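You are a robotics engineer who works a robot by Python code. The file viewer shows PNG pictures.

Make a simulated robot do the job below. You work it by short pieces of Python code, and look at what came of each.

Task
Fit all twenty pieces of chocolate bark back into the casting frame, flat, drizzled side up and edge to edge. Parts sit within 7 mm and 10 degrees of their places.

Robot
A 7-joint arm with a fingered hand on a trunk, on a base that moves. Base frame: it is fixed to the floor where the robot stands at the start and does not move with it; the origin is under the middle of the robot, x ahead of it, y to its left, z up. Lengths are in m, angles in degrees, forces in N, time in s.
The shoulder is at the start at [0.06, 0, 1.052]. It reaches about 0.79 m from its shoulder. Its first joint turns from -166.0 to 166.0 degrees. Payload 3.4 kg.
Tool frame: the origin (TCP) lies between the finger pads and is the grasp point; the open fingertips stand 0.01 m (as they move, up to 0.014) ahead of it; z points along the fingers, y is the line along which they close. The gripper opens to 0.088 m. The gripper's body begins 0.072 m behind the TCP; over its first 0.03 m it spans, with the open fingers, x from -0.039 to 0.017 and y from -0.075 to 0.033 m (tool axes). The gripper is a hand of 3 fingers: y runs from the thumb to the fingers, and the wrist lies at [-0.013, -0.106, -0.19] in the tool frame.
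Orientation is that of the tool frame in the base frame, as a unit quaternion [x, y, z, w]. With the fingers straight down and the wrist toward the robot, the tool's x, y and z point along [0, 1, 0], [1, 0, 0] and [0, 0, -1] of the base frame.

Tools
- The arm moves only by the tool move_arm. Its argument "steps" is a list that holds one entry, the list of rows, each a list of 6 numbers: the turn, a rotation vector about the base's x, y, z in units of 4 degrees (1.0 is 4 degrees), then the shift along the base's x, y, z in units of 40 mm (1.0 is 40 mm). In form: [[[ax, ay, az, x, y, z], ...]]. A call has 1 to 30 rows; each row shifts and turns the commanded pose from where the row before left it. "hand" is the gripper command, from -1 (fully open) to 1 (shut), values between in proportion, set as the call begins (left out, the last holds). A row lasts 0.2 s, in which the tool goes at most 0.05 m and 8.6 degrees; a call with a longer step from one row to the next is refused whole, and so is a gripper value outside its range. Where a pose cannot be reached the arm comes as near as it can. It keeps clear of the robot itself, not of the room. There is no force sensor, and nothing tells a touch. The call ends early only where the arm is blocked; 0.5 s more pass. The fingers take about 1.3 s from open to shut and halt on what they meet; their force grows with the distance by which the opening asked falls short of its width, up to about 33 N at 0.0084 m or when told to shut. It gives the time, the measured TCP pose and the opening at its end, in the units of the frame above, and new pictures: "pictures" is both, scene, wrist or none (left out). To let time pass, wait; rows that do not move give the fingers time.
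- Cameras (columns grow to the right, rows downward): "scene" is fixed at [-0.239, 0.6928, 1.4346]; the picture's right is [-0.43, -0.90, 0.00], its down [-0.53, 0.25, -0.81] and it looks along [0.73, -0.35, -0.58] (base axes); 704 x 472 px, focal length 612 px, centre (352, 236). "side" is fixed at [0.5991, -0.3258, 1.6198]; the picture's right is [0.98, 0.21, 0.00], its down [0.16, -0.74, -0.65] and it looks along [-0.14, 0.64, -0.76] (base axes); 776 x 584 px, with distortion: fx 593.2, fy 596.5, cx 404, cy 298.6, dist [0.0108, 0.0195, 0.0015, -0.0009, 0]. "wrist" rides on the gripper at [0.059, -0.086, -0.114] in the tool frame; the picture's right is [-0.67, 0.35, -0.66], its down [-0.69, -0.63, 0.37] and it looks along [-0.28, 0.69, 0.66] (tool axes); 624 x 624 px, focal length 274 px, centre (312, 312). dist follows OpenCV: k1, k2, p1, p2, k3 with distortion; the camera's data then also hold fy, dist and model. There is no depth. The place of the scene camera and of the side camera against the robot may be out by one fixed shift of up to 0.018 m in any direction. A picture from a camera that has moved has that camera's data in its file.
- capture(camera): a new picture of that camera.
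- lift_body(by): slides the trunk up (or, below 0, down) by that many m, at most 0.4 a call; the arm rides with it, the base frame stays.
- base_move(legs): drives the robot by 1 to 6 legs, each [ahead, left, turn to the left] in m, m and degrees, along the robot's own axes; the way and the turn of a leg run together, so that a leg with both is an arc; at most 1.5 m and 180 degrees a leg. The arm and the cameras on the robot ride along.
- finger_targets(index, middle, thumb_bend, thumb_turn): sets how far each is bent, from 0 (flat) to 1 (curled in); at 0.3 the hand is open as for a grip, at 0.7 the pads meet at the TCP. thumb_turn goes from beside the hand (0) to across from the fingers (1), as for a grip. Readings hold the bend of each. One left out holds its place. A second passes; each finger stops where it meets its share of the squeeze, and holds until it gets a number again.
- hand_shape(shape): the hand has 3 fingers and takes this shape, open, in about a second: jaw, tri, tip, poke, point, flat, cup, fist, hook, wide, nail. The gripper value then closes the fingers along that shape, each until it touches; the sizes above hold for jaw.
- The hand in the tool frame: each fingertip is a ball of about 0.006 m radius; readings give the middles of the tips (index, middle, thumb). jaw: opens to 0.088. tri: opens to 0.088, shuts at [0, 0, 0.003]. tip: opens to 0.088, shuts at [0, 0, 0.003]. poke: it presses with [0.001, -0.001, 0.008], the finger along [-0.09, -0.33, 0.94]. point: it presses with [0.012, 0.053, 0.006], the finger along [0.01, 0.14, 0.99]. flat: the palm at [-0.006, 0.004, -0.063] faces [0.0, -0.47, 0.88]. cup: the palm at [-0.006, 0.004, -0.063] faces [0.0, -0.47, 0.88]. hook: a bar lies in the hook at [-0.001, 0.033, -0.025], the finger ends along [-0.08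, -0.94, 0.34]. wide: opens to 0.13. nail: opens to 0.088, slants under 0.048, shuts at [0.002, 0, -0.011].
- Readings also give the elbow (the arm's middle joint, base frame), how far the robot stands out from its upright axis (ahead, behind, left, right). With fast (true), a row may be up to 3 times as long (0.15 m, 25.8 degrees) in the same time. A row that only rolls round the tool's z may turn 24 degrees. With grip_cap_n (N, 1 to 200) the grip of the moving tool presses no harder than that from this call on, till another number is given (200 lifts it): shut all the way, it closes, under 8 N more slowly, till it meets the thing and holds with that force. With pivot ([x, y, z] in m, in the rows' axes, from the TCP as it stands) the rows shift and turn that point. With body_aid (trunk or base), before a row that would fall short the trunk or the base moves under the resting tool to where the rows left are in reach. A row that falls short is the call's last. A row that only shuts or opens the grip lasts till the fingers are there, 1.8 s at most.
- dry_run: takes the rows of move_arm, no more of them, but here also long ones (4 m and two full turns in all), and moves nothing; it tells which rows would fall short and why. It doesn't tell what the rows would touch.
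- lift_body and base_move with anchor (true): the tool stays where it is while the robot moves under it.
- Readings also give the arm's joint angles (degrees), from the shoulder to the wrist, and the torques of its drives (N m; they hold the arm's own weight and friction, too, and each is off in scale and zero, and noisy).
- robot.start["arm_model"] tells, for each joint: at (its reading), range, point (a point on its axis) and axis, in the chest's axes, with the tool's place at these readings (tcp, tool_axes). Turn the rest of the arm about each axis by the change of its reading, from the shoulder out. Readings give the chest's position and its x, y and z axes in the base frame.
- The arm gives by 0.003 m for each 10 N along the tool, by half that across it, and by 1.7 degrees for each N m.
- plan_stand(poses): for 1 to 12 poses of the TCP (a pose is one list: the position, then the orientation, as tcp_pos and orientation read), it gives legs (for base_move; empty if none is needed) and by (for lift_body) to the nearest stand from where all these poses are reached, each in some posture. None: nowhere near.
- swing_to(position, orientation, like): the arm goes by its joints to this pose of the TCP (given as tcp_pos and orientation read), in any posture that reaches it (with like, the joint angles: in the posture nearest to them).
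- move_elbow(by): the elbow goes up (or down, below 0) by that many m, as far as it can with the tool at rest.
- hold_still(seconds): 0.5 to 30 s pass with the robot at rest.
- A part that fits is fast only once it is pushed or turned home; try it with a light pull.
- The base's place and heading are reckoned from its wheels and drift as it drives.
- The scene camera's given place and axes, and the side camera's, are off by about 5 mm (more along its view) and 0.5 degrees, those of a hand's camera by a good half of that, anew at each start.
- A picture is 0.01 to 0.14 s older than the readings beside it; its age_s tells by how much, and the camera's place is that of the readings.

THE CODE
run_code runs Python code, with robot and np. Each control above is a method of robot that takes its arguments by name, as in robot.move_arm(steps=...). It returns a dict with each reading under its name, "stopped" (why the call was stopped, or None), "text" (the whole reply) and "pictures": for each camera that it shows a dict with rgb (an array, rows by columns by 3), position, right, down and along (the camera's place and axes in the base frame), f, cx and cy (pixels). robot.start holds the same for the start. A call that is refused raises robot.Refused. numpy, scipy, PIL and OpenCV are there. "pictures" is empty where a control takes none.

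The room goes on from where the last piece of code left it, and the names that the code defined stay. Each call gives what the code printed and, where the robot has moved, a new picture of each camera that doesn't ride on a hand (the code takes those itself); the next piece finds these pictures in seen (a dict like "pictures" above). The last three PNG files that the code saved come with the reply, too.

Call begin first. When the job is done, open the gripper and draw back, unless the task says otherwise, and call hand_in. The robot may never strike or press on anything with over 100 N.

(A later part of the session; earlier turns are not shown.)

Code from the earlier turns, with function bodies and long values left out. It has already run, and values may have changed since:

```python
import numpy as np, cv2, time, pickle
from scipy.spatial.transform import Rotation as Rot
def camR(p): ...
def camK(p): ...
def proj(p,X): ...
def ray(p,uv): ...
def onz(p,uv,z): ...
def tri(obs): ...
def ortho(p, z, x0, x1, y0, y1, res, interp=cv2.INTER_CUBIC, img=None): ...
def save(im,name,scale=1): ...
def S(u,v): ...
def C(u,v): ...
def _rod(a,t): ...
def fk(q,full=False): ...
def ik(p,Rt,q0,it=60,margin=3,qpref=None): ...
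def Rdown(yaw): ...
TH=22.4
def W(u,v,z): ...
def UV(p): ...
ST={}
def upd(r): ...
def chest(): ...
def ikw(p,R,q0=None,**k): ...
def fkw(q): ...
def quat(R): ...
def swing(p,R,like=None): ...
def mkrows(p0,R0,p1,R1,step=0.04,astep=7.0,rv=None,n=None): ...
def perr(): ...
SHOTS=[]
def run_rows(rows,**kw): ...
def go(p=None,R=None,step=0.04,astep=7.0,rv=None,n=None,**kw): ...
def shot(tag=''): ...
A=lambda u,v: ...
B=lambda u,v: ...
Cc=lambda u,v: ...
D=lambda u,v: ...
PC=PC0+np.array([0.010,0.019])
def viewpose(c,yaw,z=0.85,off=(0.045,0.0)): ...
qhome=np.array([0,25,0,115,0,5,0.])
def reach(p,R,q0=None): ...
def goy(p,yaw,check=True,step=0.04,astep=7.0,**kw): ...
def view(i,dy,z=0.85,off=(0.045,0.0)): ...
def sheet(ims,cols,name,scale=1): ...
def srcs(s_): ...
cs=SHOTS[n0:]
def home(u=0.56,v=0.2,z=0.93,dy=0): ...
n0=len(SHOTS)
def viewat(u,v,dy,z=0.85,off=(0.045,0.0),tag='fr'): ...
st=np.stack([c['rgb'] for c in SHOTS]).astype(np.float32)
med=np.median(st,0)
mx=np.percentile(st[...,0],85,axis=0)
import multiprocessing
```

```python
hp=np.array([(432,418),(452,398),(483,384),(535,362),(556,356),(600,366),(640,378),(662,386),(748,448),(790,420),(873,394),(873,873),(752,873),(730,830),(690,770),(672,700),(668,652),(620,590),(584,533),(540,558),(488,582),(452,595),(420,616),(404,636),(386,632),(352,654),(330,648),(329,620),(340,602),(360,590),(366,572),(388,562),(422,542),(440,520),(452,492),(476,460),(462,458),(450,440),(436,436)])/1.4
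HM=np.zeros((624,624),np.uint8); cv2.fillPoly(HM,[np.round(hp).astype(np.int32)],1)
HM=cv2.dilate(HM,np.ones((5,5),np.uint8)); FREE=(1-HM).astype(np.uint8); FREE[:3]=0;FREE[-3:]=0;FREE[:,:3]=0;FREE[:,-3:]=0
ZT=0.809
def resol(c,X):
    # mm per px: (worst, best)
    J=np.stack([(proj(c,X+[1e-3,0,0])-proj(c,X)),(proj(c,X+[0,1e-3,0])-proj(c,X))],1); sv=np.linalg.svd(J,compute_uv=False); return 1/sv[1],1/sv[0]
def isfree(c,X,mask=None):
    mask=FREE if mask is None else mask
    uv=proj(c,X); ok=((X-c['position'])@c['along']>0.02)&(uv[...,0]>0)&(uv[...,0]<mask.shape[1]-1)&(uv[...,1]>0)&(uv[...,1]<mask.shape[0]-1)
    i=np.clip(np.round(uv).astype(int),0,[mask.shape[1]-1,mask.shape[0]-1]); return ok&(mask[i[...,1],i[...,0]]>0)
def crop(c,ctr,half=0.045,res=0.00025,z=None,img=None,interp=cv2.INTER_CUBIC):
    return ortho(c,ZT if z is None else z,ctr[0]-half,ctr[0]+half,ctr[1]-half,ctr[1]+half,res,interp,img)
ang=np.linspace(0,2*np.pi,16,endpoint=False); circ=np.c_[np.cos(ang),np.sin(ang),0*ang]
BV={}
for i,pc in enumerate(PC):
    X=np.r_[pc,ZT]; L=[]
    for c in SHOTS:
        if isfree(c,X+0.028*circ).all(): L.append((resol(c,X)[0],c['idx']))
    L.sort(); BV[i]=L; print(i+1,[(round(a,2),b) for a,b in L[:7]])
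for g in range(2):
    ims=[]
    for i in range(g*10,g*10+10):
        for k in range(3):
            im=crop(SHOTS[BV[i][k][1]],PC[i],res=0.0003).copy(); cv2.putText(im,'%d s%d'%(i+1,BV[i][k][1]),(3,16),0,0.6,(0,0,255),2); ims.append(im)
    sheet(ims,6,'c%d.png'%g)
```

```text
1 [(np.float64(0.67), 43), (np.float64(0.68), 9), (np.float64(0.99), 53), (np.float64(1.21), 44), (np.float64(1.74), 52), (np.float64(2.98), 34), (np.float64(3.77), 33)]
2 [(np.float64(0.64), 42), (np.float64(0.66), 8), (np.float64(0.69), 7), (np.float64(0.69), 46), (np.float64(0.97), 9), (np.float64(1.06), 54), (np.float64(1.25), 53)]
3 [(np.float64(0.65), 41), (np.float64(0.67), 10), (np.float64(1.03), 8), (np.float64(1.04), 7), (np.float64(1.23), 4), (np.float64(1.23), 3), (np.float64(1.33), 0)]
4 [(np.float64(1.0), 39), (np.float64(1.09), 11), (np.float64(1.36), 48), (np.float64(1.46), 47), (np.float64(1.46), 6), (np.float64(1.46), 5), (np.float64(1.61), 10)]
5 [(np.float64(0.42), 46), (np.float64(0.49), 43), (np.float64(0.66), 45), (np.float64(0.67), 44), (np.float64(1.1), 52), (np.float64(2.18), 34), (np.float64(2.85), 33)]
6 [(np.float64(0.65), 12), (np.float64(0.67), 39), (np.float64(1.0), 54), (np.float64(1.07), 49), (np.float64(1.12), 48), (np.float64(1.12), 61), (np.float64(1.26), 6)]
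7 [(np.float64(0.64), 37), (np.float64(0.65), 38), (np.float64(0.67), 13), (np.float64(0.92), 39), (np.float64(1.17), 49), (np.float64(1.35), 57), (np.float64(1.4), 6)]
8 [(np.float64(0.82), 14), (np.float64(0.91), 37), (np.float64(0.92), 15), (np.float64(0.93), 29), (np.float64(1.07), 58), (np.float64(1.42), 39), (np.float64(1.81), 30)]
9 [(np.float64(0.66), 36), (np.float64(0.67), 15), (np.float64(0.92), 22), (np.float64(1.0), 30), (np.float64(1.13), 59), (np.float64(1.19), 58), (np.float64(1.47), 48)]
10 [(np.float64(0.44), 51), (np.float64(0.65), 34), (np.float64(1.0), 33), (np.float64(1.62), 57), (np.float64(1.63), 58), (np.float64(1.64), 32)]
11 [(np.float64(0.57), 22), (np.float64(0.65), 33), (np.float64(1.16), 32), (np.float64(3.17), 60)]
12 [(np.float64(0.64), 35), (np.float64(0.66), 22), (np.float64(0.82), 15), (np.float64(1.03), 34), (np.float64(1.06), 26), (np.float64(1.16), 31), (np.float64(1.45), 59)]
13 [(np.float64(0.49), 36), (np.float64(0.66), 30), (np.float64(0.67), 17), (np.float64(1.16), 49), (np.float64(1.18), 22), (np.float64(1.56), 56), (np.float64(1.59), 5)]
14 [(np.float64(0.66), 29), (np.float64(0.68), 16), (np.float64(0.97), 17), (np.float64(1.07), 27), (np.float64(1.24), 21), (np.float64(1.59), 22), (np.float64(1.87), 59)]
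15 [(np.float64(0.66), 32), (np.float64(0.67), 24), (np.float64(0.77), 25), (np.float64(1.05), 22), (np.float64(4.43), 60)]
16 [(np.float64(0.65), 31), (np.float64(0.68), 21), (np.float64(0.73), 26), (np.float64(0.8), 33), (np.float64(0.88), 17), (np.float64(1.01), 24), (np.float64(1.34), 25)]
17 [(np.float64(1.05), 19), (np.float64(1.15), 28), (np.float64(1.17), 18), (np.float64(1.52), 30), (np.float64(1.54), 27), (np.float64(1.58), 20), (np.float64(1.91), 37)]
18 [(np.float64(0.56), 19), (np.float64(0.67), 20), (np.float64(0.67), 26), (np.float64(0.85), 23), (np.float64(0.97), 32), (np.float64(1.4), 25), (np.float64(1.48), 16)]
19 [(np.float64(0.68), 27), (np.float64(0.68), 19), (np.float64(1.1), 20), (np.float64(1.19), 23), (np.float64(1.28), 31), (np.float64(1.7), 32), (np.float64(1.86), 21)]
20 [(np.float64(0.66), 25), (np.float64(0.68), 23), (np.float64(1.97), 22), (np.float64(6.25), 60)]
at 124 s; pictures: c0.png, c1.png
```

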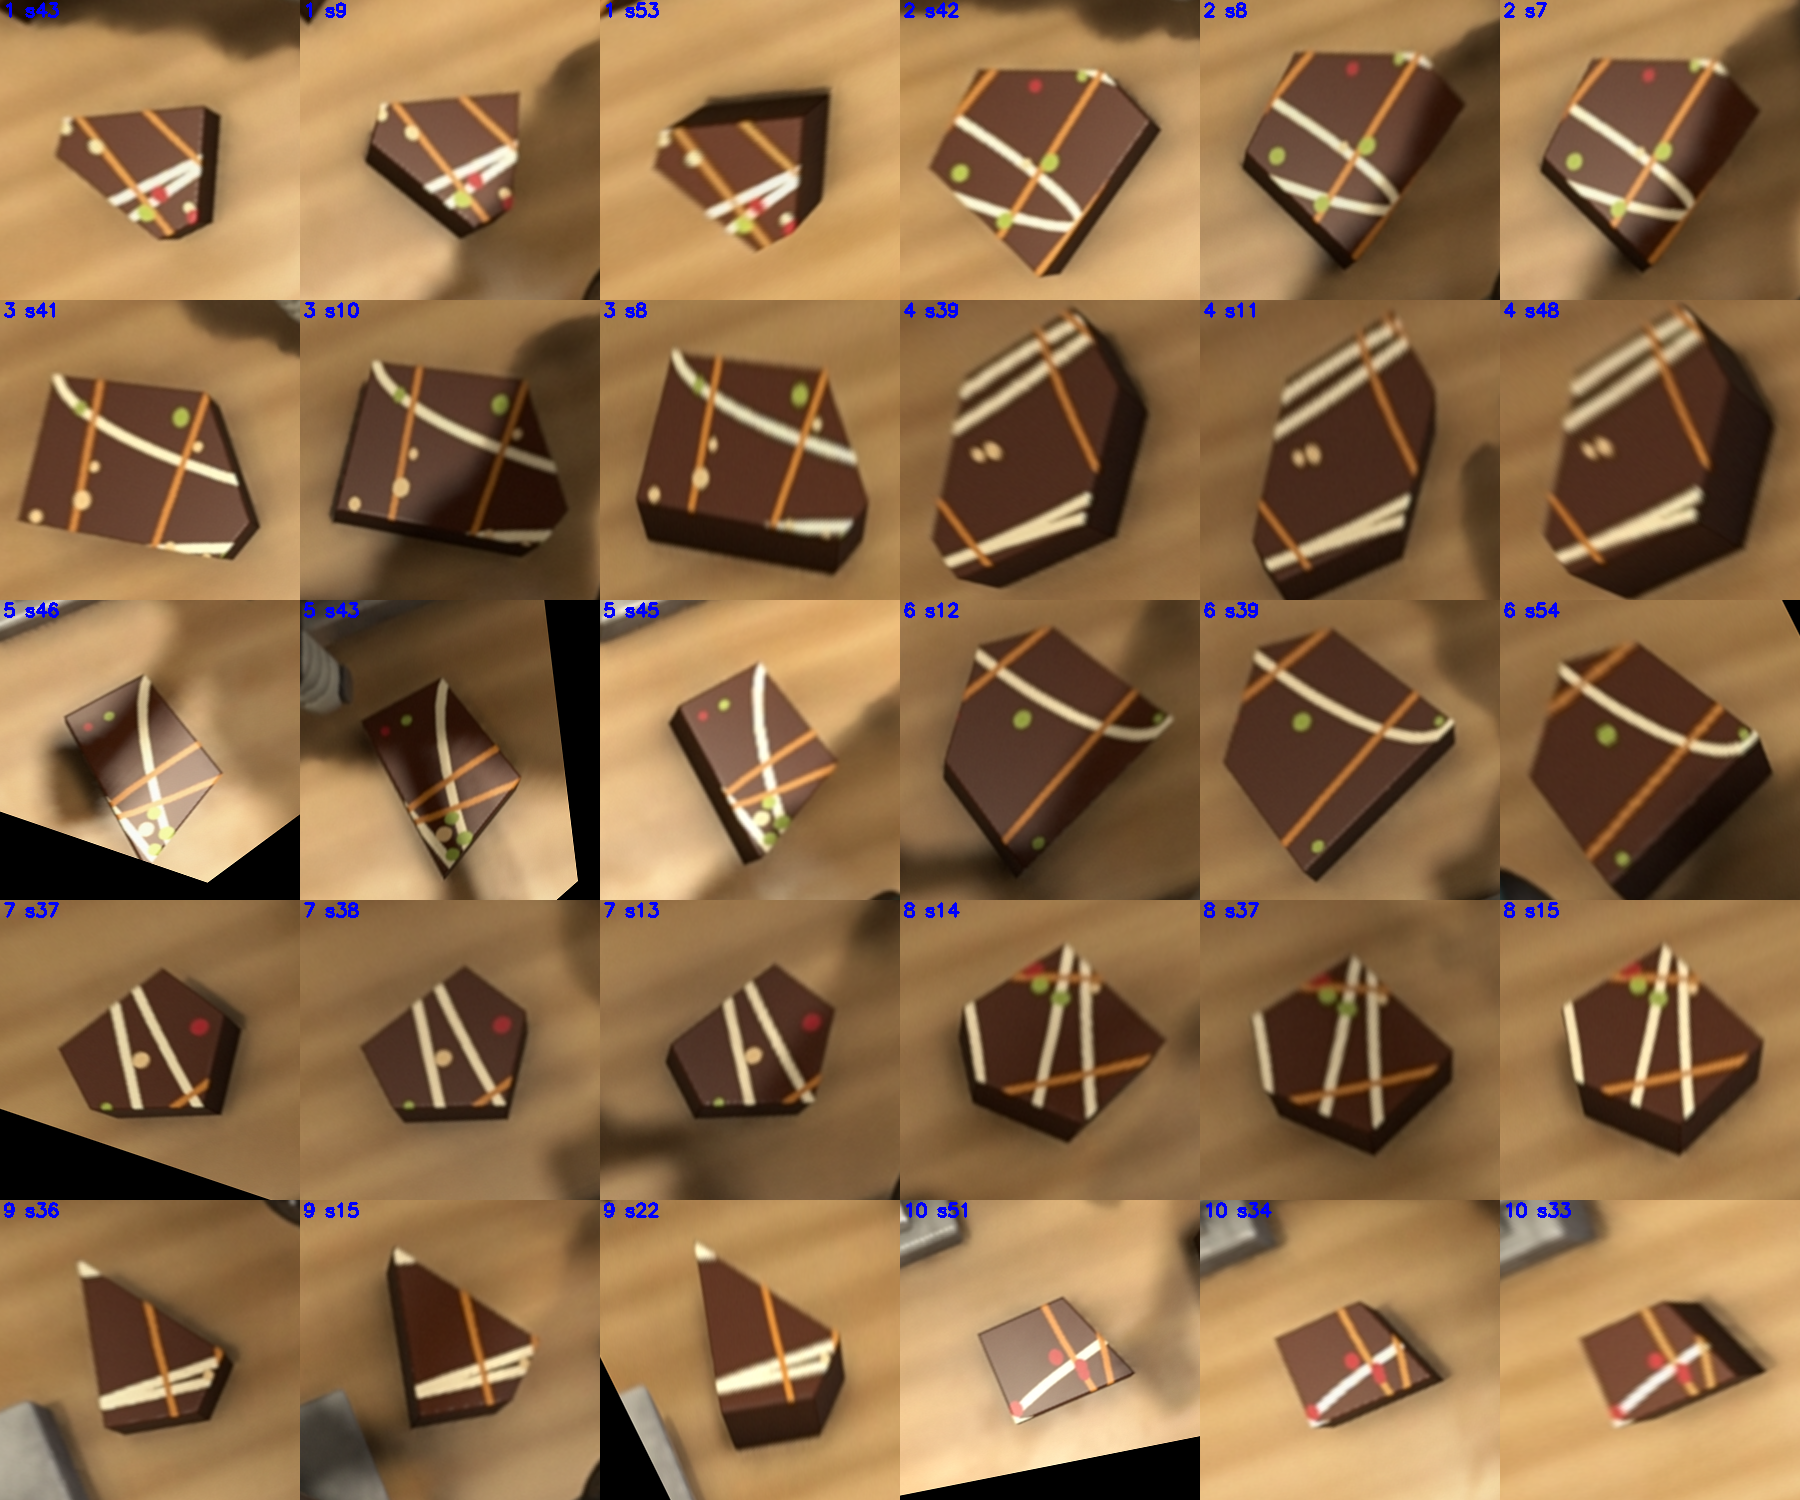

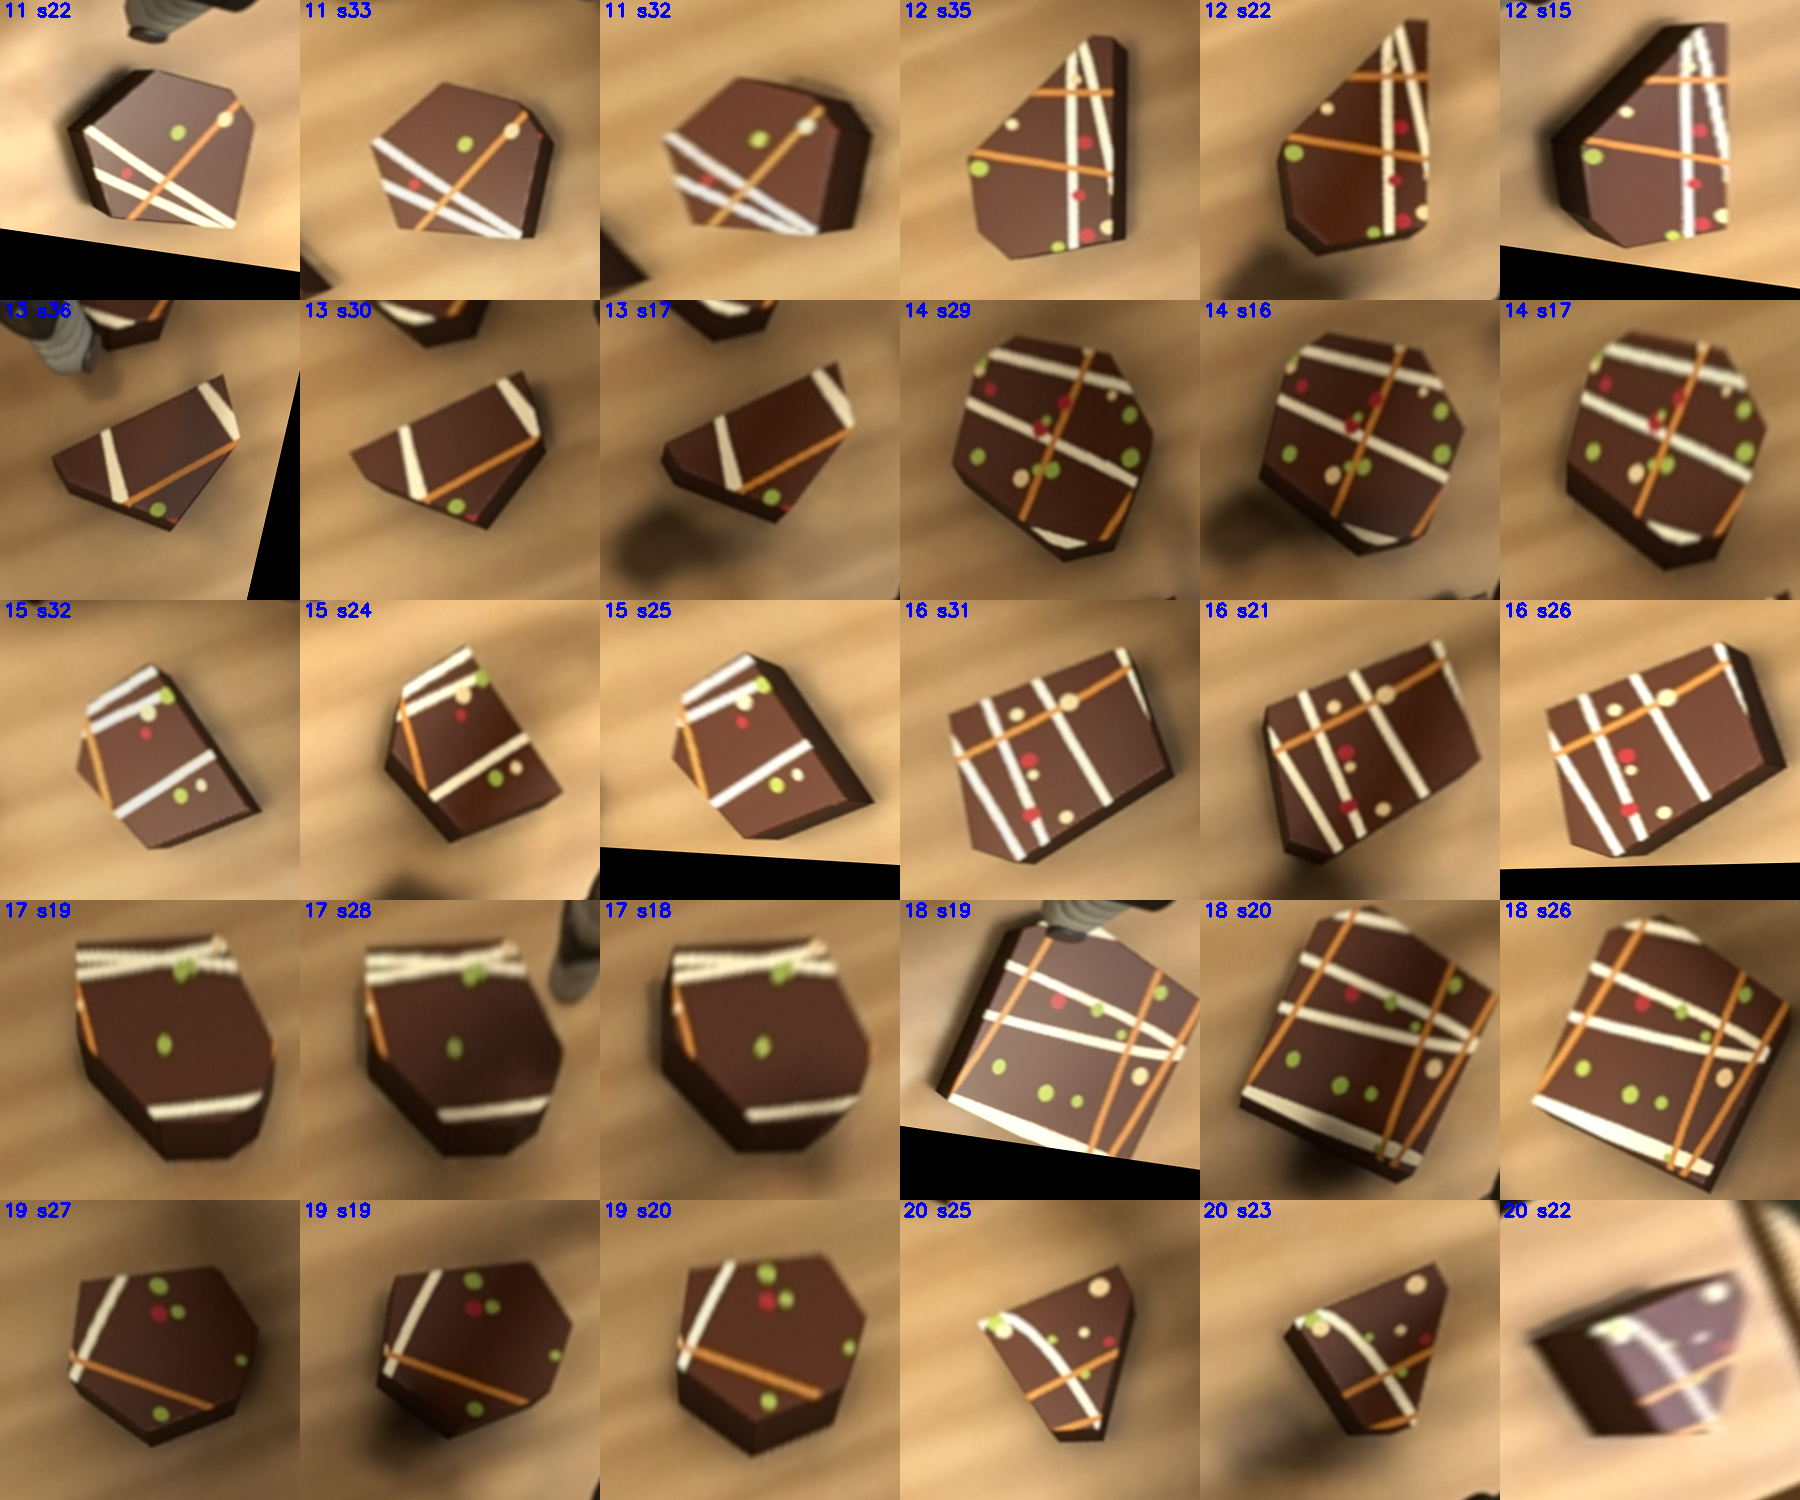

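```python
LAB={1:(43,0,0,[(63,119),(205,106),(197,221),(163,239),(55,157)]),
2:(42,3,0,[(979,70),(1097,70),(1148,119),(1038,274),(930,167)]),
3:(41,0,1,[(54,375),(208,392),(248,521),(220,557),(19,520)]),
4:(39,3,1,[(963,382),(1073,312),(1118,381),(1086,521),(950,572),(932,540)]),
5:(46,0,2,[(65,717),(146,675),(222,772),(152,866)]),
6:(39,4,2,[(1256,650),(1332,629),(1453,721),(1308,868),(1224,761)]),
7:(38,1,3,[(361,1046),(465,965),(524,1012),(505,1104),(391,1107)]),
8:(14,3,3,[(966,1006),(1068,943),(1165,1040),(1086,1122),(981,1083)]),
9:(15,1,4,[(398,1247),(538,1339),(516,1393),(422,1412)]),
10:(51,3,4,[(978,1334),(1063,1297),(1134,1373),(1016,1423)]),
11:(33,1,0,[(370,143),(444,82),(522,103),(541,137),(520,238),(398,228)]),
12:(35,3,0,[(968,156),(1092,37),(1113,37),(1112,238),(1010,259),(979,231)]),
13:(30,1,1,[(351,453),(523,372),(540,436),(476,521),(367,476)]),
14:(16,4,1,[(1291,355),(1330,333),(1421,348),(1464,428),(1427,533),(1378,546),(1272,462)]),
15:(32,0,2,[(88,707),(152,663),(246,808),(150,849),(76,768)]),
16:(31,3,2,[(948,714),(1124,647),(1165,766),(1020,861),(973,848)]),
17:(19,0,3,[(76,941),(221,935),(277,1046),(260,1100),(232,1122),(158,1122),(80,1036)]),
18:(26,5,3,[(1531,1100),(1618,925),(1660,914),(1790,1005),(1705,1180)]),
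19:(19,1,4,[(395,1277),(529,1261),(573,1323),(549,1393),(466,1426),(383,1377)]),
20:(25,3,4,[(977,1324),(1118,1264),(1131,1288),(1098,1428),(1050,1431)])}
def parea(P): return 0.5*np.sum(P[:,0]*np.roll(P[:,1],-1)-P[:,1]*np.roll(P[:,0],-1))
def pcent(P):
    Q=np.roll(P,-1,0); w=P[:,0]*Q[:,1]-P[:,1]*Q[:,0]; return ((P+Q)*w[:,None]).sum(0)/(3*w.sum())
POLY={};REF={};REFUV={}
for k,(si,cx_,ry_,pts) in LAB.items():
    p=np.array(pts,float)-[300*cx_,300*ry_]
    P=np.c_[PC[k-1][0]+0.045-p[:,1]*0.0003,PC[k-1][1]+0.045-p[:,0]*0.0003]
    if parea(P)<0: P=P[::-1]
    POLY[k]=P;REF[k]=si;REFUV[k]=proj(SHOTS[si],np.c_[P,np.full(len(P),ZT)])
print('total area',sum(parea(P) for P in POLY.values()))
def sdist(P,X):
    # signed distance (inside positive) to the convex ccw polygon's edge lines
    E=np.roll(P,-1,0)-P; N=np.c_[-E[:,1],E[:,0]]/np.linalg.norm(E,axis=1)[:,None]
    return (X[...,:2]@N.T-(N*P).sum(1)).min(-1)
def logim(c):
    if 'L' not in c: c['L']=np.log(c['rgb'][...,:2].astype(np.float32).mean(2)+12)
    return c['L']
def grid(ctr,half,res):
    n=int(round(2*half/res)); xs=ctr[0]+half-(np.arange(n)+.5)*res; ys=ctr[1]+half-(np.arange(n)+.5)*res
    return np.stack(np.meshgrid(xs,ys,indexing='ij'),-1)
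def hpass(L,m,sig):
    m=m.astype(np.float32); return (L-cv2.GaussianBlur(L*m,(0,0),sig)/(cv2.GaussianBlur(m,(0,0),sig)+1e-6))*m
OBS=[]
res=0.0005
for k in POLY:
    ctr=pcent(POLY[k]); G=grid(ctr,0.05,res); m=sdist(POLY[k],G)>0.0008
    c=SHOTS[REF[k]]; T=ortho(c,ZT,ctr[0]-.05,ctr[0]+.05,ctr[1]-.05,ctr[1]+.05,res,img=logim(c)); T=T-cv2.GaussianBlur(T,(0,0),5)
    out=[]
    for c in SHOTS:
        X=np.c_[POLY[k],np.full(len(POLY[k]),ZT)]
        if not isfree(c,X).all() or not isfree(c,np.r_[ctr,ZT]) or resol(c,np.r_[ctr,ZT])[0]>2.2: continue
        I=ortho(c,ZT,ctr[0]-.065,ctr[0]+.065,ctr[1]-.065,ctr[1]+.065,res,img=logim(c)); I=I-cv2.GaussianBlur(I,(0,0),5)
        R_=cv2.matchTemplate(I,T,cv2.TM_CCOEFF_NORMED,mask=m.astype(np.float32)); R_[~np.isfinite(R_)]=0
        _,mx,_,loc=cv2.minMaxLoc(R_); d=-(np.array([loc[1],loc[0]])-30)*res
        out.append((c['idx'],round(mx,2),(d*1000).round(1).tolist()))
        if mx>0.55: OBS.append((k,c['idx'],proj(c,np.r_[ctr+d,ZT])))
    print(k,out)
```

```text
total area 0.04012020000000008
1 [(7, 0.67, [2.5, -4.5]), (8, 0.69, [3.0, -6.0]), (9, 0.82, [4.0, -5.0]), (43, 1.0, [0.0, 0.0]), (44, 0.92, [-2.0, -0.5]), (52, 0.77, [-2.0, 2.5]), (53, 0.86, [-3.5, 0.5])]
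2 [(7, 0.87, [3.5, -4.0]), (8, 0.89, [5.0, -5.0]), (9, 0.92, [6.0, -4.0]), (42, 1.0, [0.0, 0.0]), (53, 0.91, [-2.5, 1.0]), (54, 0.91, [-2.5, 2.0]), (55, 0.8, [-1.5, 3.5])]
3 [(0, 0.92, [4.5, -1.0]), (3, 0.93, [4.5, -1.0]), (4, 0.94, [4.5, -1.0]), (7, 0.9, [4.0, -5.0]), (8, 0.9, [6.5, -5.5]), (9, 0.85, [7.0, -4.5]), (10, 0.89, [4.0, -5.5]), (41, 1.0, [0.0, 0.0]), (46, 0.89, [3.0, -2.5]), (54, 0.87, [-1.5, 1.0]), (56, 0.91, [4.5, 2.0])]
4 [(0, 0.77, [1.5, -3.5]), (1, 0.77, [-0.5, -5.0]), (2, 0.77, [-0.5, -5.0]), (3, 0.75, [0.5, -3.5]), (4, 0.76, [0.5, -3.5]), (5, 0.94, [0.5, -2.5]), (6, 0.93, [0.5, -2.5]), (7, 0.82, [0.5, -8.0]), (8, 0.83, [5.0, -8.0]), (10, 0.9, [1.5, -8.5]), (11, 0.95, [-1.0, -6.0]), (39, 1.0, [0.0, 0.0]), (47, 0.9, [-1.5, -4.0]), (48, 0.95, [1.0, -3.0])]
5 [(34, 0.42, [-0.5, 4.0]), (43, 0.78, [-1.5, 0.5]), (44, 0.71, [-3.5, 0.5]), (45, 0.79, [3.5, -4.5]), (52, 0.64, [-3.5, 3.0]), (60, 0.8, [-1.0, -5.5])]
6 [(0, 0.75, [1.5, -2.5]), (1, 0.82, [0.0, -3.0]), (2, 0.82, [0.0, -2.5]), (3, 0.73, [0.5, -2.0]), (4, 0.74, [0.5, -2.0]), (5, 0.93, [0.5, -1.0]), (6, 0.93, [0.5, -1.5]), (10, 0.66, [2.0, -8.0]), (12, 0.93, [1.0, -6.0]), (36, 0.84, [-1.5, 2.0]), (39, 1.0, [0.0, 0.0]), (42, 0.83, [-1.0, -3.0]), (48, 0.95, [1.5, -2.5]), (50, 0.89, [3.0, 0.5]), (53, 0.9, [-5.0, -1.5]), (54, 0.97, [-4.0, -1.5]), (56, 0.81, [1.0, 0.0]), (61, 0.91, [2.5, -6.5])]
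7 [(0, 0.74, [0.5, -2.0]), (1, 0.83, [-1.0, -1.5]), (2, 0.83, [-0.5, -1.0]), (5, 0.89, [0.0, -0.5]), (6, 0.88, [0.0, -0.5]), (11, 0.71, [-1.5, -4.0]), (13, 0.96, [1.0, -3.0]), (30, 0.81, [-0.5, 3.5]), (36, 0.87, [-2.0, 2.0]), (37, 0.97, [-1.0, 0.5]), (38, 1.0, [0.0, 0.0]), (39, 0.93, [-0.5, -0.5]), (49, 0.97, [0.0, -0.5]), (50, 0.92, [2.5, 0.5]), (52, 0.93, [-2.5, 0.0]), (57, 0.88, [1.5, -3.5]), (61, 0.65, [2.5, -6.5])]
8 [(14, 1.0, [0.0, 0.0]), (15, 0.98, [0.0, 0.5]), (29, 0.96, [-1.0, 6.5]), (30, 0.79, [-2.5, 6.5]), (37, 0.97, [-3.0, 4.0]), (39, 0.97, [-2.5, 2.5]), (57, 0.84, [-1.0, 0.0]), (58, 0.99, [-1.5, -2.0])]
9 [(1, 0.77, [-2.0, 2.5]), (2, 0.77, [-2.0, 2.5]), (15, 1.0, [0.0, 0.0]), (22, 0.94, [1.5, 0.0]), (26, 0.67, [1.0, 7.5]), (30, 0.91, [-2.5, 6.0]), (36, 0.93, [-3.5, 5.0]), (37, 0.93, [-3.0, 3.5]), (47, 0.82, [-5.0, 2.0]), (48, 0.91, [-0.5, 0.0]), (57, 0.78, [-1.0, 0.5]), (58, 0.94, [-2.0, -2.5]), (59, 0.95, [-1.0, -3.5]), (60, 0.83, [0.0, -6.5])]
10 [(1, 0.75, [1.5, -1.0]), (2, 0.74, [1.5, -1.0]), (32, 0.72, [0.0, 2.0]), (33, 0.82, [-1.0, 0.0]), (34, 0.9, [-1.0, 1.0]), (51, 1.0, [0.0, 0.0]), (57, 0.55, [2.0, -2.5]), (58, 0.59, [-1.0, -6.5])]
11 [(22, 0.71, [3.0, -4.0]), (32, 0.93, [1.5, 2.0]), (33, 1.0, [0.0, 0.0]), (34, 0.93, [0.0, 1.5])]
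12 [(0, 0.71, [2.0, -3.0]), (3, 0.68, [2.5, -1.0]), (4, 0.67, [2.0, -1.5]), (13, 0.67, [2.5, -4.0]), (22, 0.89, [4.5, -4.5]), (25, 0.83, [6.5, 3.0]), (31, 0.93, [3.0, 1.5]), (34, 0.94, [0.0, 0.0]), (35, 1.0, [0.0, 0.0]), (59, 0.71, [2.5, -8.0])]
13 [(5, 0.8, [0.0, -2.5]), (6, 0.8, [0.0, -2.5]), (13, 0.68, [1.0, -5.0]), (14, 0.77, [2.0, -6.5]), (17, 0.92, [3.0, -4.5]), (22, 0.91, [3.5, -5.5]), (26, 0.87, [3.5, 1.0]), (29, 0.91, [1.0, 0.0]), (30, 1.0, [0.0, 0.0]), (34, 0.88, [-2.0, -1.0]), (36, 0.93, [-1.0, -0.5]), (48, 0.8, [2.0, -6.0]), (49, 0.87, [0.5, -3.5]), (56, 0.83, [0.5, -2.5]), (58, 0.7, [1.0, -8.5]), (59, 0.78, [1.5, -9.0])]
14 [(5, 0.73, [-2.5, 1.0]), (6, 0.74, [-2.5, 1.0]), (16, 1.0, [0.0, 0.0]), (17, 0.96, [0.5, -1.0]), (21, 0.92, [1.5, -1.5]), (22, 0.83, [1.5, -2.0]), (27, 0.94, [0.0, 4.0]), (29, 0.98, [-1.0, 3.5]), (56, 0.73, [-2.0, 1.0]), (58, 0.79, [-1.0, -4.5]), (59, 0.79, [-1.0, -5.5])]
15 [(22, 0.8, [2.0, -5.5]), (24, 0.87, [5.5, -4.5]), (25, 0.97, [3.5, 1.0]), (32, 1.0, [0.0, 0.0]), (33, 0.91, [-1.5, -1.0])]
16 [(0, 0.7, [-1.0, -4.0]), (1, 0.78, [-0.5, -2.0]), (2, 0.77, [-0.5, -2.0]), (15, 0.75, [0.5, -5.5]), (17, 0.82, [1.0, -4.5]), (21, 0.93, [2.5, -5.0]), (24, 0.94, [5.5, -5.0]), (25, 0.93, [3.5, 1.0]), (26, 0.97, [1.5, 0.5]), (31, 1.0, [0.0, 0.0])]
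17 [(18, 0.95, [-1.0, 0.5]), (19, 1.0, [0.0, 0.0]), (20, 0.93, [2.5, 2.0]), (27, 0.94, [-2.0, 4.5]), (28, 0.96, [-1.0, 3.0]), (30, 0.92, [-5.0, 4.0]), (37, 0.88, [-6.0, 3.0])]
18 [(1, 0.72, [-2.0, -1.5]), (2, 0.72, [-2.0, -1.0]), (16, 0.88, [-1.0, -5.0]), (17, 0.84, [-0.5, -4.5]), (20, 0.95, [3.0, -3.0]), (23, 0.95, [3.5, -5.0]), (24, 0.76, [4.5, -5.5]), (26, 1.0, [0.0, 0.0]), (32, 0.97, [-1.0, -1.0])]
19 [(19, 1.0, [0.0, 0.0]), (20, 0.94, [2.0, 2.0]), (21, 0.83, [-0.5, 0.0]), (23, 0.92, [3.0, 0.0]), (27, 0.95, [-1.5, 4.5]), (31, 0.89, [-2.5, 4.0]), (32, 0.81, [-1.5, 4.0])]
20 [(20, 0.7, [1.0, -2.5]), (22, 0.61, [-1.5, -5.0]), (23, 0.85, [0.5, -5.0]), (25, 1.0, [0.0, 0.0])]
at 124 s; pictures: none, as the robot has not moved
```

```python
home(0.58,0.0,0.92)
n0=len(SHOTS)
def tiltR(dy,pitch,roll):
    R=Rdown(TH+dy); return R@Rot.from_euler('xy',[pitch,roll],degrees=True).as_matrix()
def gofree(p,R):
    rows=mkrows(ST['cp'],ST['cR'],p,R)
    d=robot.dry_run(steps=[rows[:30]])
    if 'every row is in reach' not in d['text']: print('NR',d['text'][:150]); return None
    r=go(p,R); upd(robot.hold_still(seconds=0.5)); return r
for u,v,z,dy,pi,ro in [(0.56,-0.08,0.90,0,-30,0),(0.56,-0.08,0.90,0,-30,-25),(0.58,-0.10,0.90,0,0,-30),(0.60,-0.10,0.90,-20,25,-10),(0.58,-0.12,0.90,-20,15,25),(0.56,-0.1,0.90,0,-20,25),(0.62,-0.05,0.92,0,-40,0),(0.74,-0.2,0.87,-25,15,0),(0.72,-0.2,0.87,-35,10,-15),(0.73,0.05,0.87,0,0,0),(0.74,0.32,0.87,15,15,0),(0.73,0.34,0.87,0,15,-15)]:
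    R=tiltR(dy,pi,ro); r=gofree(W(u,v,z),R)
    if r is not None: shot('tilt'); print(u,v,R[:,2],ST['q'],r['elbow'][2])
sheet([c['rgb'] for c in SHOTS[n0:]],4,'w.png',0.6)
gofree(W(0.6,0.2,0.93),Rdown(TH)); ST['yaw']=TH
```

```text
0.56 -0.08 [ 0.4623  0.1905 -0.866 ] [104.6  65.   71.2 123.1 -13.6 -11.5 -58.8] 1.1494
0.56 -0.08 [ 0.6017 -0.1478 -0.7849] [ 95.2  50.2  63.8 130.3 -12.7 -31.7 -67.7] 1.2077
0.58 -0.1 [ 0.1905 -0.4623 -0.866 ] [  36.1   25.5   15.3  112.    76.2  -13.3 -116.5] 1.2722
0.6 -0.1 [-0.4157 -0.1749 -0.8925] [  43.6   51.1   35.5   67.1  137.7  -60.9 -164.2] 1.1929
0.58 -0.12 [-0.2757  0.397  -0.8754] [  81.6   72.6   75.7   76.   132.7  -55.3 -172.7] 1.1243
NR would fall short: row 5 (row 5: joint 7 at its end (1 is at the shoulder); short by 0.004 m and 6.0 degrees; another posture of the arm reaches the la
0.62 -0.05 [ 0.5943  0.2449 -0.766 ] [  58.4   36.3   27.4  118.4  137.    45.1 -173.2] 1.2457
NR would fall short: row 8, 9 (row 8: joint 7 at its end (1 is at the shoulder); short by 0.022 m and 7.0 degrees; no clear posture reaches the last pose
NR would fall short: row 9, 10 (row 9: the arm is stretched; short by 0.004 m and 1.0 degrees; no clear posture reaches the last pose from here; it does 
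0.73 0.05 [ 0.  0. -1.] [  37.7   60.9   47.6   69.7  123.   -31.7 -160.2] 1.1564
NR would fall short: row 7 (row 7: joint 7 at its end (1 is at the shoulder); short by 0.03 m and 2.0 degrees; no clear posture reaches the last pose fro
NR would fall short: row 7, 8 (row 7: the arm is stretched; short by 0.013 m and 1.0 degrees; no clear posture reaches the last pose from here; it does w
at 147 s; pictures: scene, side, w.png
```

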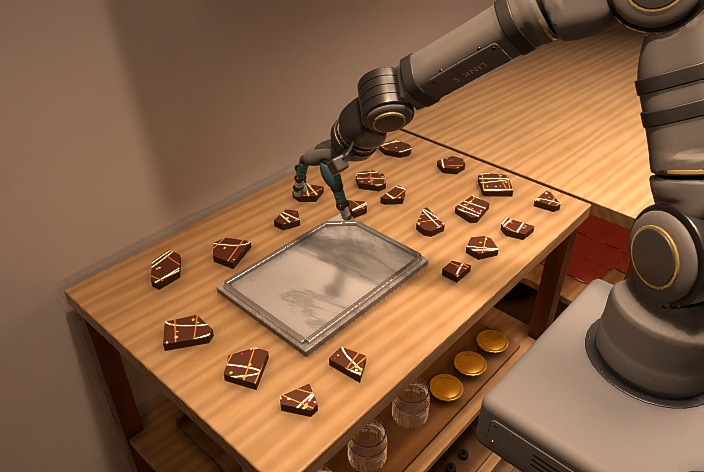

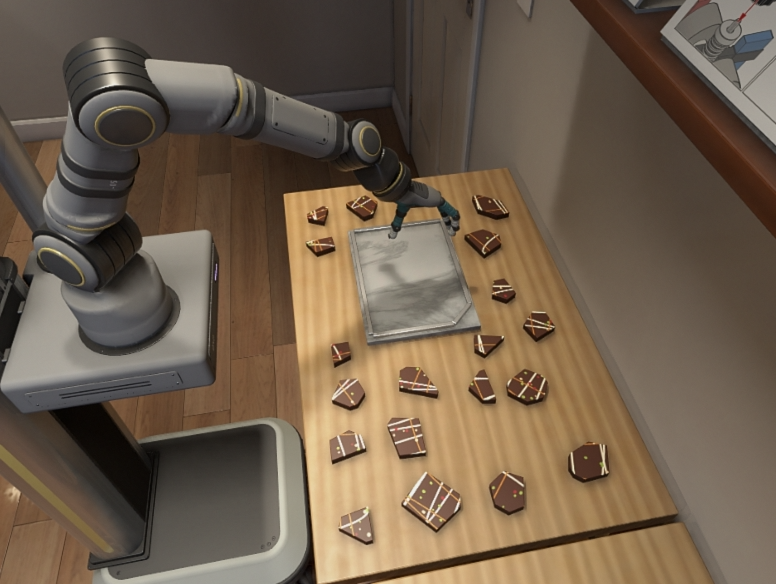

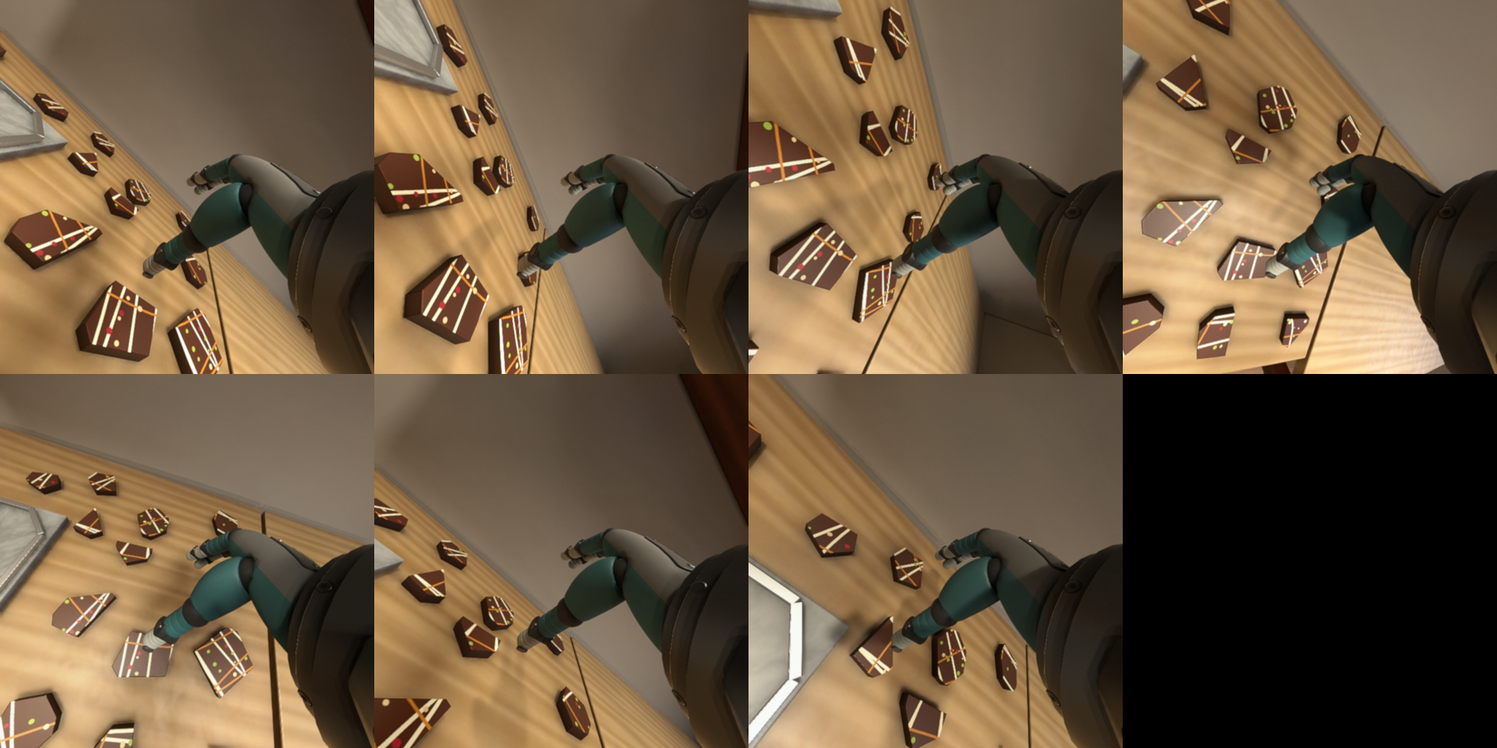

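```python
open('ba.py','w').write('''
import scipy.sparse as sps
def orthoR(M):
    u,_,vt=np.linalg.svd(M); return u@vt
def rawpose(c): return orthoR(camR(c).T),np.array(c['position'])
def mkcam(Rc,pos,c,intr=(0,0,0,0)):
    d={'position':pos,'right':Rc[:,0],'down':Rc[:,1],'along':Rc[:,2],'f':c['f']+intr[0],'cx':c['cx']+intr[1],'cy':c['cy']+intr[2],'rgb':c['rgb'],'idx':c.get('idx')}
    if abs(intr[3])>0: d['dist']=np.array([intr[3],0,0,0,0])
    if 'L' in c: d['L']=c['L']
    return d
def rv2m(v): return Rot.from_rotvec(v).as_matrix()
def applyx(R0,p0,he,dx):
    # he: cam-frame shift+rot ; dx: world shift + world rot
    R=rv2m(dx[...,3:])@R0@rv2m(he[3:]); p=p0+R0@he[:3]+dx[...,:3]; return R,p
def pj(R,p,X,intr):
    Y=np.einsum('nji,nj->ni',R,X-p); x=Y[:,:2]/Y[:,2:]; x=x*(1+intr[3]*(x**2).sum(1,keepdims=True))
    return x*(274.2+intr[0])+312+np.array(intr[1:3])
def BA(shots,pts,oi,os_,ouv,oW,he,dx,zz,intr,sig=(0.0007,np.radians(0.12)),isig=(1e-3,1e-3,1e-3,1e-6),tsig=1e-6,it=6,hub=1.0):
    R0=np.array([rawpose(c)[0] for c in shots]);p0=np.array([rawpose(c)[1] for c in shots]); ns=len(shots);npt=len(pts);no=len(oi)
    pts=pts.copy();he=he.copy();dx=dx.copy();zz=np.array(zz,float);intr=np.array(intr,float)
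    def res(he,dx,pts,zz,intr):
        R,p=applyx(R0,p0,he,dx); P=pts[oi]; X=np.c_[P,zz[0]+(P-[0.5,0.3])@zz[1:]]
        return np.einsum('nij,nj->ni',oW,pj(R[os_],p[os_],X,intr)-ouv)
    N=13+6*ns+2*npt
    for t in range(it):
        r=res(he,dx,pts,zz,intr); nr=np.linalg.norm(r,axis=1); w=1/np.sqrt(1+(nr/hub)**2)
        rows=[];cols=[];vals=[];ri=np.arange(2*no); e=1e-6
        def add(d,col): rows.append(ri);cols.append(np.repeat(np.broadcast_to(col,(no,)),2));vals.append((((d-r)/e)*w[:,None]).ravel())
        for j in range(6):
            h=he.copy();h[j]+=e;add(res(h,dx,pts,zz,intr),j)
            d=dx.copy();d[:,j]+=e;add(res(he,d,pts,zz,intr),13+6*os_+j)
        for j in range(3):
            z=zz.copy();z[j]+=e;add(res(he,dx,pts,z,intr),6+j)
        for j in range(4):
            z=intr.copy();z[j]+=e;add(res(he,dx,pts,zz,z),9+j)
        for j in range(2):
            P=pts.copy();P[:,j]+=e;add(res(he,dx,P,zz,intr),13+6*ns+2*oi+j)
        J=sps.csr_matrix((np.concatenate(vals),(np.concatenate(rows),np.concatenate(cols))),shape=(2*no,N))
        H=(J.T@J).toarray(); g=J.T@(r*w[:,None]).ravel()
        ps=np.r_[[0.01]*3,[0.02]*3,1,tsig,tsig,isig,np.tile([sig[0]]*3+[sig[1]]*3,ns),np.full(2*npt,0.02)]
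        x0=np.r_[he,0,zz[1:],intr,dx.ravel(),np.zeros(2*npt)]
        H[np.diag_indices(N)]+=1/ps**2; g+=x0/ps**2
        d=-np.linalg.solve(H,g)
        he+=d[:6];zz+=d[6:9];intr+=d[9:13];dx+=d[13:13+6*ns].reshape(-1,6);pts+=d[13+6*ns:].reshape(-1,2)
    r=res(he,dx,pts,zz,intr); Cv=np.linalg.inv(H)
    return pts,he,dx,zz,intr,r,np.sqrt(np.diag(Cv))[:13]
''')
exec(open('ba.py').read())
def coarse(cams,zt,srch=30,thr=0.6):
    OBS=[];res=0.0005
    for k in POLY:
        ctr=pcent(POLY[k]); G=grid(ctr,0.05,res); m=sdist(POLY[k],G)>0.0008
        c=cams[REF[k]]; T=ortho(c,zt,ctr[0]-.05,ctr[0]+.05,ctr[1]-.05,ctr[1]+.05,res,img=logim(c)); T=T-cv2.GaussianBlur(T,(0,0),5)
        h=0.05+srch*res
        for c in cams:
            X=np.c_[POLY[k],np.full(len(POLY[k]),zt)]
            if not isfree(c,X).all() or not isfree(c,np.r_[ctr,zt]) or resol(c,np.r_[ctr,zt])[0]>2.2: continue
            I=ortho(c,zt,ctr[0]-h,ctr[0]+h,ctr[1]-h,ctr[1]+h,res,img=logim(c)); I=I-cv2.GaussianBlur(I,(0,0),5)
            R_=cv2.matchTemplate(I,T,cv2.TM_CCOEFF_NORMED,mask=m.astype(np.float32)); R_[~np.isfinite(R_)]=0
            _,mx,_,loc=cv2.minMaxLoc(R_); d=-(np.array([loc[1],loc[0]])-srch)*res
            if mx>thr: OBS.append((k,c['idx'],proj(c,np.r_[ctr+d,zt])))
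    return OBS
for c in SHOTS: logim(c)
OBS=coarse(SHOTS,ZT)
pts=np.array([pcent(POLY[k]) for k in range(1,21)])
oi=np.array([o[0]-1 for o in OBS]);os_=np.array([o[1] for o in OBS]);ouv=np.array([o[2] for o in OBS]);oW=np.tile(np.eye(2)/0.5,(len(OBS),1,1))
pts,HE,DX,ZZ,INTR,r,sd_=BA(SHOTS,pts,oi,os_,ouv,oW,np.zeros(6),np.zeros((len(SHOTS),6)),[ZT,0,0],[0,0,0,0],hub=2)
print(len(OBS),'he',HE[:3]*1000,np.degrees(HE[3:]),ZZ,'rms px',np.sqrt((r**2).mean())*.5,sd_)
print('dx rms',DX[:,:3].std(0)*1000,np.degrees(DX[:,3:].std(0)))
```

```text
224 he [ 2.2252  1.9081 -4.2636] [ 0.2549 -0.0901 -0.3337] [ 0.814 -0.     0.   ] rms px 0.15447960735316438 [0.0005 0.0003 0.0004 0.0007 0.0009 0.0006 0.0006 0.     0.     0.001  0.001  0.001  0.    ]
dx rms [0.3659 0.3931 0.3644] [0.0402 0.0421 0.0406]
at 147 s; pictures: none, as the robot has not moved
```

```python
def getcams(shots,he,dx,intr=(0,0,0,0)):
    out=[]
    for c,d in zip(shots,dx):
        R0,p0=rawpose(c); R,p=applyx(R0,p0,he,d); out.append(mkcam(R,p,c,intr))
    return out
CAMS=getcams(SHOTS,HE,DX); ZT=ZZ[0]
for k in POLY: POLY[k]=onz(CAMS[REF[k]],REFUV[k],ZT)[:,:2]
def sample(img,uv,interp=cv2.INTER_CUBIC):
    uv=uv.astype(np.float32); sh=uv.shape[:-1]
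    if uv.ndim==2:
        n=len(uv); pad=(-n)%256; u=np.vstack([uv,np.zeros((pad,2),np.float32)]).reshape(-1,256,2)
        o=cv2.remap(img,u[...,0],u[...,1],interp,borderMode=cv2.BORDER_REPLICATE); return o.reshape((-1,)+img.shape[2:])[:n]
    return cv2.remap(img,uv[...,0],uv[...,1],interp,borderMode=cv2.BORDER_REPLICATE)
def z3(G,z): return np.concatenate([G,np.full(G.shape[:-1]+(1,),z)],-1)
RES=0.0003;HALF=0.051
def buildtex(k,cams,zt,maxr=1.3,pw=4):
    ctr=pcent(POLY[k]); G=grid(ctr,HALF,RES); X=z3(G,zt); m0=sdist(POLY[k],G)>0.0006
    acc=0;ws=0;rgb=0;ws2=0;views=[]
    for c in cams:
        if (np.r_[ctr,zt]-c['position'])@c['along']<0.03: continue
        rr=resol(c,np.r_[ctr,zt])[0]
        if rr>2.0: continue
        fr=isfree(c,X); m=fr&m0
        if m.sum()<0.3*m0.sum(): continue
        uv=proj(c,X); Hp=hpass(sample(logim(c),uv),m,8); Hp/=Hp[m].std()
        views.append((c,Hp,m,rr))
        w=m/rr**pw; acc=acc+Hp*w; ws=ws+w
        w2=cv2.GaussianBlur(cv2.erode(fr.astype(np.uint8),np.ones((9,9))).astype(np.float32),(0,0),2)/rr**pw; rgb=rgb+sample(c['rgb'],uv)*w2[...,None]; ws2=ws2+w2
    return ctr,G,acc/(ws+1e-9),m0,rgb/(ws2[...,None]+1e-9),views
def fine(cams,zt):
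    P=[];oi=[];os_=[];ouv=[];oW=[];pk=[]
    for k in POLY:
        ctr,G,T,m0,rgb,views=buildtex(k,cams,zt)
        Tb=cv2.GaussianBlur(T.astype(np.float32),(0,0),1.5); gy,gx=np.gradient(Tb)
        me=cv2.erode(m0.astype(np.uint8),np.ones((7,7)))>0
        for a in range(20,T.shape[0]-20,40):
            for b in range(20,T.shape[1]-20,40):
                sl=(slice(a-20,a+20),slice(b-20,b+20))
                if me[sl].sum()<300: continue
                ob=[]
                for c,Hp,m,rr in views:
                    mm=me[sl]&(cv2.erode(m.astype(np.uint8),np.ones((5,5)))>0)[sl]
                    if mm.sum()<0.9*me[sl].sum(): continue
                    if 'Hb' not in c or c['Hb'][0] is not Hp: c['Hb']=(Hp,cv2.GaussianBlur(Hp.astype(np.float32),(0,0),1.5))
                    I=c['Hb'][1][sl][mm]; t=Tb[sl][mm]
                    if t.std()<0.4: continue
                    lap=cv2.Laplacian(Tb[a-20:a+20,b-20:b+20],cv2.CV_32F)[mm]
                    A=np.c_[t,np.ones(len(t)),lap,gy[sl][mm],gx[sl][mm]]
                    x=np.linalg.lstsq(A,I,rcond=None)[0]; rs=I-A@x
                    if x[0]<0.3 or rs.std()>0.45*I.std(): continue
                    Cv=np.linalg.inv(A.T@A+1e-6*np.eye(5))[3:,3:]*max(rs.var(),0.01)*25*(rr/0.7)**2/x[0]**2*RES**2
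                    Inf=np.linalg.inv(Cv); ev,evec=np.linalg.eigh(Inf)
                    if ev[0]<0.15*ev[1]: ev[0]*=0.05
                    ev=1/(1/ev+(0.00005*rr)**2)
                    d=x[3:]/x[0]*RES   # world shift of the feature in this view
                    d=evec@((evec.T@d)*(ev>1/0.001**2))
                    X0=np.r_[G[a,b],zt]; uv=proj(c,X0+np.r_[d,0])
                    Jp=np.stack([(proj(c,X0+[1e-4,0,0])-proj(c,X0)),(proj(c,X0+[0,1e-4,0])-proj(c,X0))],1)/1e-4
                    ob.append((c['idx'],uv,(np.sqrt(ev)[:,None]*evec.T)@np.linalg.inv(Jp)))
                if len(ob)>=2:
                    for o in ob: oi.append(len(P));os_.append(o[0]);ouv.append(o[1]);oW.append(o[2])
                    P.append(G[a,b]);pk.append(k)
    return np.array(P),np.array(oi),np.array(os_),np.array(ouv),np.array(oW),np.array(pk)
t0=time.time()
for it in range(2):
    P,oi,os_,ouv,oW,pk=fine(CAMS,ZT)
    pts,HE,DX,ZZ,INTR,r,sd_=BA(SHOTS,P,oi,os_,ouv,oW,HE,DX,ZZ,[0,0,0,0],hub=2,it=4,sig=(0.0006,np.radians(0.07)))
    print(len(P),len(oi),'he',HE[:3]*1000,np.degrees(HE[3:]),ZZ,'rms',np.sqrt((r**2).mean()),np.median(np.abs(r)),sd_[:7]*1000,time.time()-t0)
    print('dx rms',DX[:,:3].std(0)*1000,np.degrees(DX[:,3:].std(0)))
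    CAMS=getcams(SHOTS,HE,DX); ZT=ZZ[0]
    for k in POLY: POLY[k]=onz(CAMS[REF[k]],REFUV[k],ZT)[:,:2]
o=BA(SHOTS,P,oi,os_,ouv,oW,HE,DX,ZZ,[0,0,0,0],hub=2,it=4,sig=(0.0006,np.radians(0.07)),isig=(5,5,5,0.05),tsig=0.01)
print('free intr',o[1][:3]*1000,np.degrees(o[1][3:]),o[3],o[4],np.sqrt((o[5]**2).mean()),o[6])
```

```text
252 3138 he [ 2.3009  1.8659 -4.3643] [ 0.2769 -0.1183 -0.3548] [ 0.8141 -0.     -0.    ] rms 1.335405101215148 0.348913206800578 [0.3073 0.1911 0.3037 0.2715 0.2194 0.2714 0.4447] 22.293190717697144
dx rms [0.4933 0.594  0.5649] [0.0486 0.0486 0.0537]
254 3195 he [ 2.292   1.8671 -4.36  ] [ 0.2778 -0.1196 -0.3567] [ 0.8141 -0.     -0.    ] rms 1.2099859561984023 0.33902518321453223 [0.3071 0.1909 0.3035 0.27   0.2171 0.27   0.4446] 45.167574644088745
dx rms [0.4994 0.593  0.5694] [0.0509 0.0527 0.0564]
free intr [ 2.0596  1.6938 -4.2171] [ 0.2567 -0.1492 -0.3561] [ 0.8139 -0.0001 -0.0007] [ 0.0346 -0.3511 -0.3602 -0.    ] 1.188781825665199 [0.0003 0.0002 0.0003 0.0003 0.0004 0.0003 0.0004 0.0003 0.0002 0.0792 0.0745 0.0468 0.0001]
at 147 s; pictures: none, as the robot has not moved
```

```python
pts,HE,DX,ZZ,INTR,r,sd_=BA(SHOTS,P,oi,os_,ouv,oW,HE,DX,ZZ,[0,0,0,0],hub=2,it=4,sig=(0.0006,np.radians(0.06)),isig=(1e-3,5,5,1e-7))
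INTR=np.array([0,INTR[1],INTR[2],0]); print(HE[:3]*1000,np.degrees(HE[3:]),ZZ,INTR)
CAMS=getcams(SHOTS,HE,DX,INTR); ZT=ZZ[0]
for k in POLY: POLY[k]=onz(CAMS[REF[k]],REFUV[k],ZT)[:,:2]
def topx(Pw,ctr,half=HALF,res=RES): return np.stack([(ctr[1]+half-Pw[...,1])/res-.5,(ctr[0]+half-Pw[...,0])/res-.5],-1)
def drawpoly(im,px,col=(0,255,255),closed=True,th=1):
    cv2.polylines(im,[np.round(px*16).astype(np.int32)],closed,col,th,cv2.LINE_AA,4)
ims=[]
for k in POLY:
    ctr,G,T,m0,rgb,views=buildtex(k,CAMS,ZT)
    im=np.clip(255*(np.clip(rgb,0,255)/255)**0.7,0,255).astype(np.uint8).copy()
    for p_ in topx(POLY[k],ctr): cv2.circle(im,tuple(np.round(p_).astype(int)),2,(0,255,255),-1)
    cv2.putText(im,'%d'%k,(3,20),0,0.7,(0,0,255),2); ims.append(im)
sheet(ims,5,'t.png',1.1)
```

```text
[ 2.1113  1.7026 -4.2345] [ 0.2688 -0.1621 -0.3354] [ 0.814 -0.    -0.   ] [ 0.     -0.3949 -0.35    0.    ]
at 147 s; pictures: t.png
```

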